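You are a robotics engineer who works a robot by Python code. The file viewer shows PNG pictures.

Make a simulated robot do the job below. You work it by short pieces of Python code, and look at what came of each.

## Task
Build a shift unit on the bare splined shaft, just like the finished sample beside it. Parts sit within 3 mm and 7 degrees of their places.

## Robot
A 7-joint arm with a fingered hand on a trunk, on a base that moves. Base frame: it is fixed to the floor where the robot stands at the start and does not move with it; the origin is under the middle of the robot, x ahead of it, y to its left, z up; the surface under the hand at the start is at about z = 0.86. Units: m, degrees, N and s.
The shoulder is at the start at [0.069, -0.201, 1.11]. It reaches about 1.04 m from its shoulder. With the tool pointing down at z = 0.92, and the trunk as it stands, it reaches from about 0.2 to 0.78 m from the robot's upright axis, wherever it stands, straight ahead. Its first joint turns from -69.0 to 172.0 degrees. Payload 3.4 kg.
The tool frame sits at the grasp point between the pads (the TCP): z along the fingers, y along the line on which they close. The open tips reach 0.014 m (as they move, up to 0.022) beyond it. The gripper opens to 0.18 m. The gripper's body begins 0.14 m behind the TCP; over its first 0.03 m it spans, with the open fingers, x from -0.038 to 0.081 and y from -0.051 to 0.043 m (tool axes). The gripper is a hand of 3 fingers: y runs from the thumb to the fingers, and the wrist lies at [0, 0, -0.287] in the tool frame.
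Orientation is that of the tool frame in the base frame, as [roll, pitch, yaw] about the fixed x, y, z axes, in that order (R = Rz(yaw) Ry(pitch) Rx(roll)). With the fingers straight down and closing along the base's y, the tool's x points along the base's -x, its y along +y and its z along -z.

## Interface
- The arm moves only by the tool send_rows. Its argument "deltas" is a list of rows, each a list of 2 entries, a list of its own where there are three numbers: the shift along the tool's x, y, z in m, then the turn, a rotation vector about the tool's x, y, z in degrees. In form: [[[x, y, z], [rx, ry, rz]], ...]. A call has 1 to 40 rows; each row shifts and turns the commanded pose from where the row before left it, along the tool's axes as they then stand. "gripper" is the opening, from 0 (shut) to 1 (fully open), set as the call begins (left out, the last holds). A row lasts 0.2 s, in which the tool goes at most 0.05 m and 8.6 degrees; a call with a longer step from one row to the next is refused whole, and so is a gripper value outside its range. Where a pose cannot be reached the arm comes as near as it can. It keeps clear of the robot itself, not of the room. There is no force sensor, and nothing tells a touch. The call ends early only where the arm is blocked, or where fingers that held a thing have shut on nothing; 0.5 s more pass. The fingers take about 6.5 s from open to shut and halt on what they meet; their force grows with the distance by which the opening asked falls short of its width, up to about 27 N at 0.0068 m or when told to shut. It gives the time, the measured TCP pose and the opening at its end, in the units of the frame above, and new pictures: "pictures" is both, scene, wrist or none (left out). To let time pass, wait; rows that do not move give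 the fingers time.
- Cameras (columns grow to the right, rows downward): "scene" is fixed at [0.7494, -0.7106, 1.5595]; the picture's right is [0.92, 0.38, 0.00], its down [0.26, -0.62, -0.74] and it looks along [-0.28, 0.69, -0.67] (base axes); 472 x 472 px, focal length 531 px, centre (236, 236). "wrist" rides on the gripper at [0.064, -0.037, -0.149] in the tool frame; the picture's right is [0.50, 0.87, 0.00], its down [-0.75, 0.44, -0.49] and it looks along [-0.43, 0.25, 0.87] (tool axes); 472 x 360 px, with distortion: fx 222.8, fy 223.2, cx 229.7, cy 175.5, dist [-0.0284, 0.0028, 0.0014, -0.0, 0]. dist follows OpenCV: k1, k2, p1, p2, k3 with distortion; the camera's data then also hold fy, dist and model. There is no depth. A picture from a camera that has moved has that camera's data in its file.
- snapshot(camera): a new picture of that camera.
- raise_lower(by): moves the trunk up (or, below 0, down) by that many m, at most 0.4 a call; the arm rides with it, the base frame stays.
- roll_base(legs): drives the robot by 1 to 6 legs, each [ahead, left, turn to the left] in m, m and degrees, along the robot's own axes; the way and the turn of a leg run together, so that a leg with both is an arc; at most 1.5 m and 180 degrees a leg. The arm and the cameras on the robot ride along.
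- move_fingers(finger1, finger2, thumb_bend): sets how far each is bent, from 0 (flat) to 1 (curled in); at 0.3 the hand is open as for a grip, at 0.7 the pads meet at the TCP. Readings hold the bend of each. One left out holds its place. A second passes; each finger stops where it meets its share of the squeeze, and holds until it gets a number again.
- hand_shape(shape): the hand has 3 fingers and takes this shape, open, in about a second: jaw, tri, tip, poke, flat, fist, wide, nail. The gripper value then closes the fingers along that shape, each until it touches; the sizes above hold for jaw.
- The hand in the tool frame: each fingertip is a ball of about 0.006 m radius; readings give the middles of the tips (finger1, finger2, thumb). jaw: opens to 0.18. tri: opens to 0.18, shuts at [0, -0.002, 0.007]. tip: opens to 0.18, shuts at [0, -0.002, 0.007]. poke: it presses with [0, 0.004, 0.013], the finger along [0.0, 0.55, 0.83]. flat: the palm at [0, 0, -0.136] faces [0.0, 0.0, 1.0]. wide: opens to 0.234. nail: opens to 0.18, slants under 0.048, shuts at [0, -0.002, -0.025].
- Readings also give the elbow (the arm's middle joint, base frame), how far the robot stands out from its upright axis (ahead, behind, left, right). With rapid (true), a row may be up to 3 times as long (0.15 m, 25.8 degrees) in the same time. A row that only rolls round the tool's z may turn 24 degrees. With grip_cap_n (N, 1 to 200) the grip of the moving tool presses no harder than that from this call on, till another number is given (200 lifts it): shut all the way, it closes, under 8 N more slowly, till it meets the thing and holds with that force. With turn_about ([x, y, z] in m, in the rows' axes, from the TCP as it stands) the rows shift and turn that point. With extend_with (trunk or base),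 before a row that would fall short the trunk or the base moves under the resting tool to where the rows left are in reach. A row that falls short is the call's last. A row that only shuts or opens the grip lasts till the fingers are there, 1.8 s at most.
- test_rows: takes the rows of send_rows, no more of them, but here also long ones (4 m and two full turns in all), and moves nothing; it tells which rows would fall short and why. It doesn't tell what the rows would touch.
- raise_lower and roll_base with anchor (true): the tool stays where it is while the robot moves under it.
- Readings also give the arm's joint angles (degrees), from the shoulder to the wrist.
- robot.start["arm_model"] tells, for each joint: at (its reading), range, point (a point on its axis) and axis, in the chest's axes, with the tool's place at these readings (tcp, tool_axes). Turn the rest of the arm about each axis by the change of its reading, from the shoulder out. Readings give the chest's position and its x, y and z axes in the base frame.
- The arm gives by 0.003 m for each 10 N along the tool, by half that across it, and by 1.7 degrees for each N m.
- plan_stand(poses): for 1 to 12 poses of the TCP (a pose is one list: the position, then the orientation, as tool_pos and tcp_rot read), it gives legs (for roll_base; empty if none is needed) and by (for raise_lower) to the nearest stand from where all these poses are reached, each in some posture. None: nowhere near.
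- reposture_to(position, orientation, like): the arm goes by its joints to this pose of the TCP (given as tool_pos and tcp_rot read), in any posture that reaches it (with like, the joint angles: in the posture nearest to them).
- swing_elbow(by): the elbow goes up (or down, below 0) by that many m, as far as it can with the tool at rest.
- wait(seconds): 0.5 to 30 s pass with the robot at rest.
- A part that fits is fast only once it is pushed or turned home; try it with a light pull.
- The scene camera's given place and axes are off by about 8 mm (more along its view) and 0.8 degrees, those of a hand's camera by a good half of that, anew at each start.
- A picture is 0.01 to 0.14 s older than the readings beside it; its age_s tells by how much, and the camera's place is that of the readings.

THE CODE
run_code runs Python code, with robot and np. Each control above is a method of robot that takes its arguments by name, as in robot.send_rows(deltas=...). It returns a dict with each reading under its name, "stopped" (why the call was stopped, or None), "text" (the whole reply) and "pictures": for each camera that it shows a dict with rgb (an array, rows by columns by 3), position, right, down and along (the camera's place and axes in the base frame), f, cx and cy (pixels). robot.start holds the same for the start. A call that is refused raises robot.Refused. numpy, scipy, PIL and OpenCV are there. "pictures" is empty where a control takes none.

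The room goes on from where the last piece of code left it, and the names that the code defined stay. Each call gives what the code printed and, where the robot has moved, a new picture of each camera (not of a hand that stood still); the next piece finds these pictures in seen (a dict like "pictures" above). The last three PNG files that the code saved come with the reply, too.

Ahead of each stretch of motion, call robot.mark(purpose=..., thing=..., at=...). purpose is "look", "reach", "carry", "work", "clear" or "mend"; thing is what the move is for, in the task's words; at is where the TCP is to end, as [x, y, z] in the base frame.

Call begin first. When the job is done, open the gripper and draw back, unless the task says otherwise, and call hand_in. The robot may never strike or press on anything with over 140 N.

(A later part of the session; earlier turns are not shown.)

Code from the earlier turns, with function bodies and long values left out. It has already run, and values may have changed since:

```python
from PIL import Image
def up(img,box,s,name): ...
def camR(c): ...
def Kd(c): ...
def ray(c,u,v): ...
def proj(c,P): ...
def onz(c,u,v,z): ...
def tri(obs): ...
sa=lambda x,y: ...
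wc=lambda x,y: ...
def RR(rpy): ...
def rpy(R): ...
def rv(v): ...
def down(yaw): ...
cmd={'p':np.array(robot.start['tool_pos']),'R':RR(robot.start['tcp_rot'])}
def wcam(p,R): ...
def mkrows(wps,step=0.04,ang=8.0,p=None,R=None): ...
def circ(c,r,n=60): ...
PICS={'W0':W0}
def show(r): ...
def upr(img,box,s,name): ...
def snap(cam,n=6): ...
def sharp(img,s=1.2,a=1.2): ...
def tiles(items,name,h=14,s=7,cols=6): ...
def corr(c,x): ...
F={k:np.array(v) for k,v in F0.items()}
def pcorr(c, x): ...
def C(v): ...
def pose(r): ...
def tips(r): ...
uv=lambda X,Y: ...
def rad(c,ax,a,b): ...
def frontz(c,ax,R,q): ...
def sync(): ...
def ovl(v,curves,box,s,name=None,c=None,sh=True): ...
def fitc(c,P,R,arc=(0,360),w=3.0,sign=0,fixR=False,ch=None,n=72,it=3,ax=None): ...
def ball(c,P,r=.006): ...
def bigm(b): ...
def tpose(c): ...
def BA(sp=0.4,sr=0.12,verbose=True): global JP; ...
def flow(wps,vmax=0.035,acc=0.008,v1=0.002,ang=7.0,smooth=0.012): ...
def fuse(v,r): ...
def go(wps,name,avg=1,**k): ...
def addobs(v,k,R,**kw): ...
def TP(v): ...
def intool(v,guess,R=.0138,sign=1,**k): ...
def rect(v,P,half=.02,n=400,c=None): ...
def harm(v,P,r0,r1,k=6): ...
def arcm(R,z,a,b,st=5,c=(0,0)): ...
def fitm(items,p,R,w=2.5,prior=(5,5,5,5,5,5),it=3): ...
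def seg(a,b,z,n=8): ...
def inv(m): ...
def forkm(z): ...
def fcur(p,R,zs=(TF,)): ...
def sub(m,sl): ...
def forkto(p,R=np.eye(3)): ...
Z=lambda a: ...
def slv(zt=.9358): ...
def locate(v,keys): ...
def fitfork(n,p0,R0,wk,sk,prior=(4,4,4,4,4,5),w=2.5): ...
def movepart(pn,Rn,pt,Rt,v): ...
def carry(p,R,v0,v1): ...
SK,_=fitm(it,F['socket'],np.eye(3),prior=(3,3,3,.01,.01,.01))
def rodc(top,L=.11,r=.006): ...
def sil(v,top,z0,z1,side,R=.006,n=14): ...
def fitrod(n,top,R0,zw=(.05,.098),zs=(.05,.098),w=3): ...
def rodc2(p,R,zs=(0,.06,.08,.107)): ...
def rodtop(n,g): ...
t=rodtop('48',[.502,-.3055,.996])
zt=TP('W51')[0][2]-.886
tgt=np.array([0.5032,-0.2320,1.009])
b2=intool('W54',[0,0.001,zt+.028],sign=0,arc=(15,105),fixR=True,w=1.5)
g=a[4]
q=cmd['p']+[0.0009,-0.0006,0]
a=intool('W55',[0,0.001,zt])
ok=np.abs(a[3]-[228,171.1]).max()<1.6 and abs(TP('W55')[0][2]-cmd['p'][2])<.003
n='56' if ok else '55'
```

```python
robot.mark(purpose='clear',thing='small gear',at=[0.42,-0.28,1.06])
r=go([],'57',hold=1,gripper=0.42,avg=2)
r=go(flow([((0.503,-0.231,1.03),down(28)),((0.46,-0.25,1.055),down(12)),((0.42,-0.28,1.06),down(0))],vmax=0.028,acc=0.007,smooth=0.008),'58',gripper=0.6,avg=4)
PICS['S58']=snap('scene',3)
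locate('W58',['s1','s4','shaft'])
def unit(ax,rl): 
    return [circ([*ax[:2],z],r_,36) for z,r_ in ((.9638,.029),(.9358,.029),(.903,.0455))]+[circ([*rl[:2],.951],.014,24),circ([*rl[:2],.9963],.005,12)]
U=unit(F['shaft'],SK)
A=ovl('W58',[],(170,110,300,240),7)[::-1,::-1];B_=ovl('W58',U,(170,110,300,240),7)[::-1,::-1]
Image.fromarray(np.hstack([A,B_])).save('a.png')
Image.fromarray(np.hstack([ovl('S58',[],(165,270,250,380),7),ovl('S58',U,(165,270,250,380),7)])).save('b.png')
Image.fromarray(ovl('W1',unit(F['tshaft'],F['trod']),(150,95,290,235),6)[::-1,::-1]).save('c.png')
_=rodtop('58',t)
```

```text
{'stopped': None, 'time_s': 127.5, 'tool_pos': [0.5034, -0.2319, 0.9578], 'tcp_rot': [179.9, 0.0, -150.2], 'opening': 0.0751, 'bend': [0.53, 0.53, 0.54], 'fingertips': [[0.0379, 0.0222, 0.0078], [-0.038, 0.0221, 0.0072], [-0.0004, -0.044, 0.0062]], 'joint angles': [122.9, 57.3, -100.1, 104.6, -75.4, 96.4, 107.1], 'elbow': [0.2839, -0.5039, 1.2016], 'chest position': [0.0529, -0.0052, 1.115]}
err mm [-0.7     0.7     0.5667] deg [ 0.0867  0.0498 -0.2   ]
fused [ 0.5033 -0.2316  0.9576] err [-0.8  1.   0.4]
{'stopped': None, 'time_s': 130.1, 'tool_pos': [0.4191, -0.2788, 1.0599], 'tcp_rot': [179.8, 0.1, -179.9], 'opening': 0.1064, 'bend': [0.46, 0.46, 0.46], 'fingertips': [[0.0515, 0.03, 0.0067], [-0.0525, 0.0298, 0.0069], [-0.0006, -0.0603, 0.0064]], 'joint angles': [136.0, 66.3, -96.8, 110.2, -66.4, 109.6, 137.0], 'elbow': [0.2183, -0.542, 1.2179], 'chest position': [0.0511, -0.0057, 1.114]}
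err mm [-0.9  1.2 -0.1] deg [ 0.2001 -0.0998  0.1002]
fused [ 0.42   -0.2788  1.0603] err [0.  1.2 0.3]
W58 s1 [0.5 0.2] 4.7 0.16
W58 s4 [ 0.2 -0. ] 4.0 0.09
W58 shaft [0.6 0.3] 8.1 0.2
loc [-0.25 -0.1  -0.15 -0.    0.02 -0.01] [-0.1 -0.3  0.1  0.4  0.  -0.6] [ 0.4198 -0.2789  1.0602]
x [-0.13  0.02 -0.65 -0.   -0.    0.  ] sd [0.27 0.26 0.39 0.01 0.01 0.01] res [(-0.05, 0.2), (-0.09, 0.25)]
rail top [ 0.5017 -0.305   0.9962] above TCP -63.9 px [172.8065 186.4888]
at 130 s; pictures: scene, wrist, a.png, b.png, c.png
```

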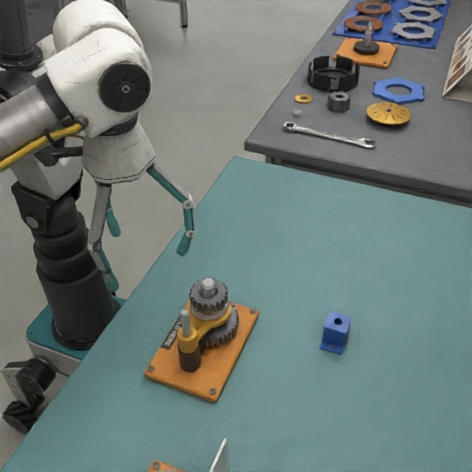

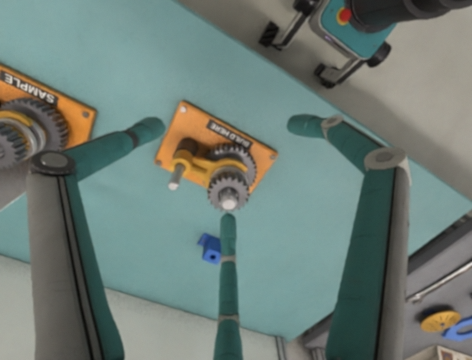

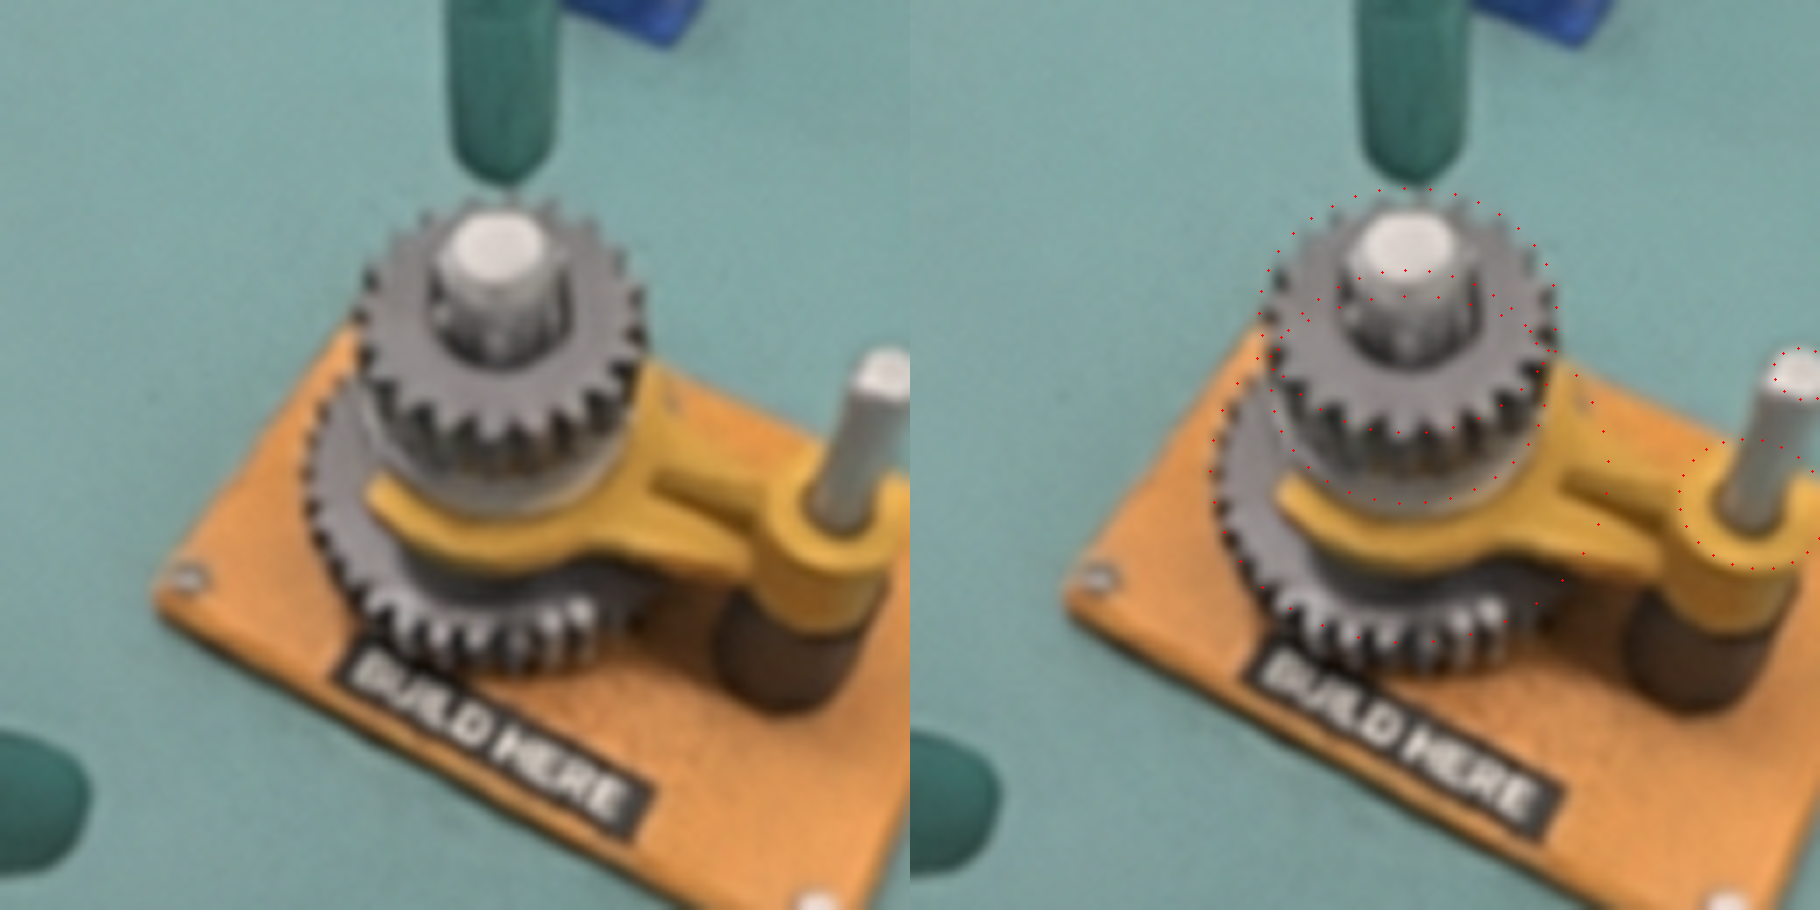

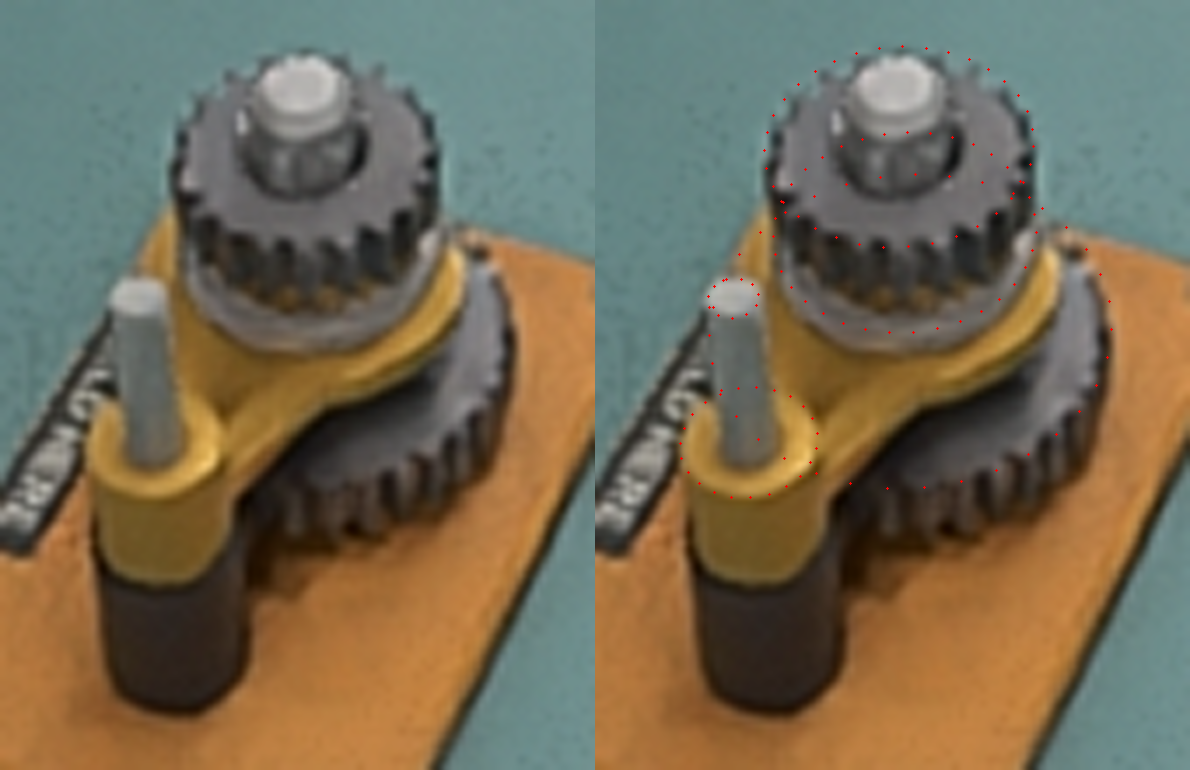

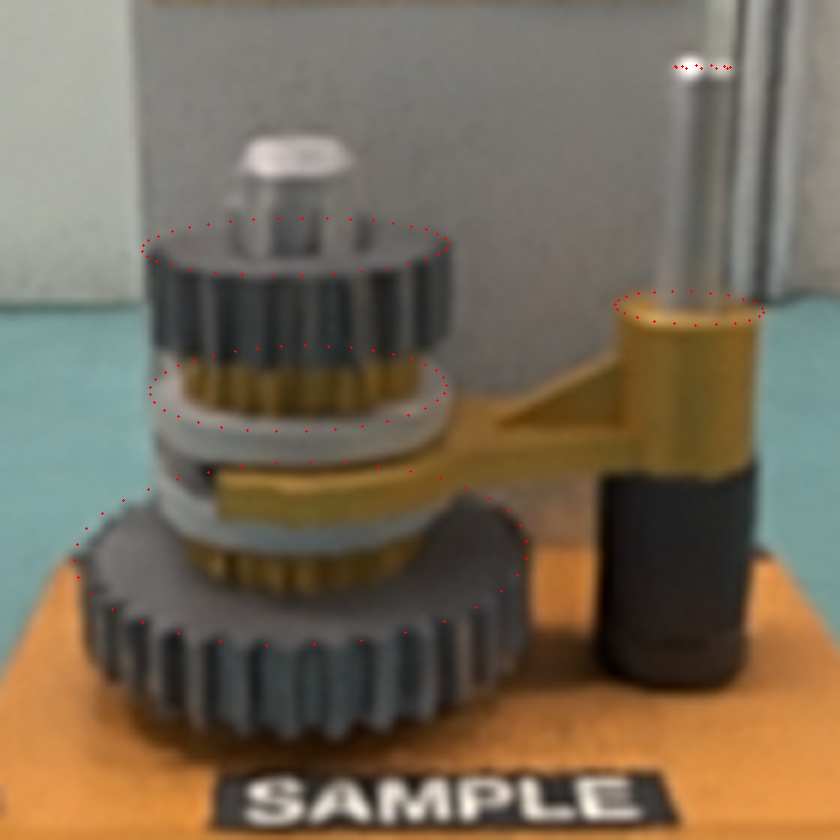

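```python
ims=[]
for v,k in (('W44','tshaft'),('W58','shaft'),('W57','shaft')):
    P=np.array([*F[k][:2],.9635]);print(v,[(n,harm(v,P,.0255,.028,n)) for n in (17,18,19,20)]);ims.append(rect(v,P,.036,400))
Image.fromarray(np.hstack(ims)).save('a.png')
```

```text
W44 [(17, (np.float64(3.2), np.float64(0.1))), (18, (np.float64(19.5), np.float64(1.0))), (19, (np.float64(0.9), np.float64(3.8))), (20, (np.float64(7.3), np.float64(5.6)))]
W58 [(17, (np.float64(21.1), np.float64(0.3))), (18, (np.float64(13.8), np.float64(2.9))), (19, (np.float64(15.8), np.float64(3.2))), (20, (np.float64(7.9), np.float64(4.9)))]
W57 [(17, (np.float64(0.1), np.float64(1.3))), (18, (np.float64(11.6), np.float64(5.1))), (19, (np.float64(16.6), np.float64(2.7))), (20, (np.float64(8.7), np.float64(5.6)))]
at 130 s; pictures: a.png
```

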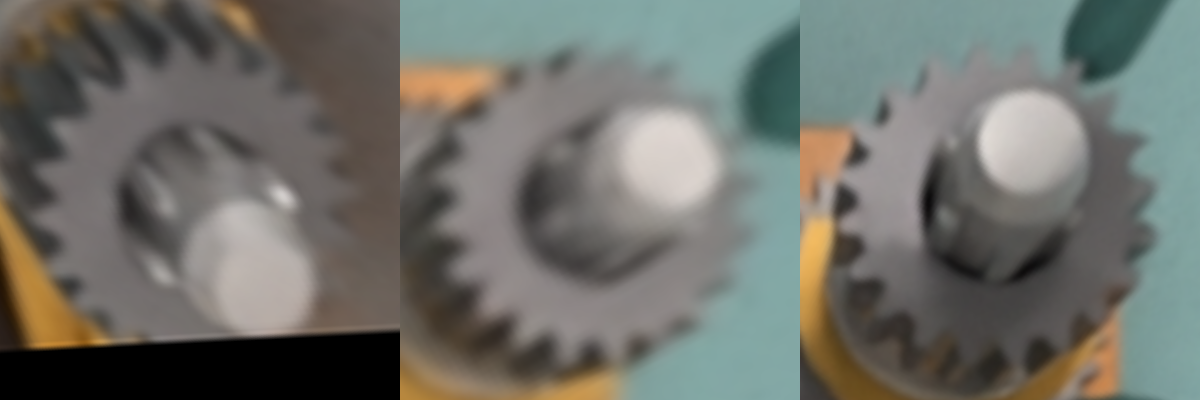

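Request:
hand_in()

```text
Handed in.
```

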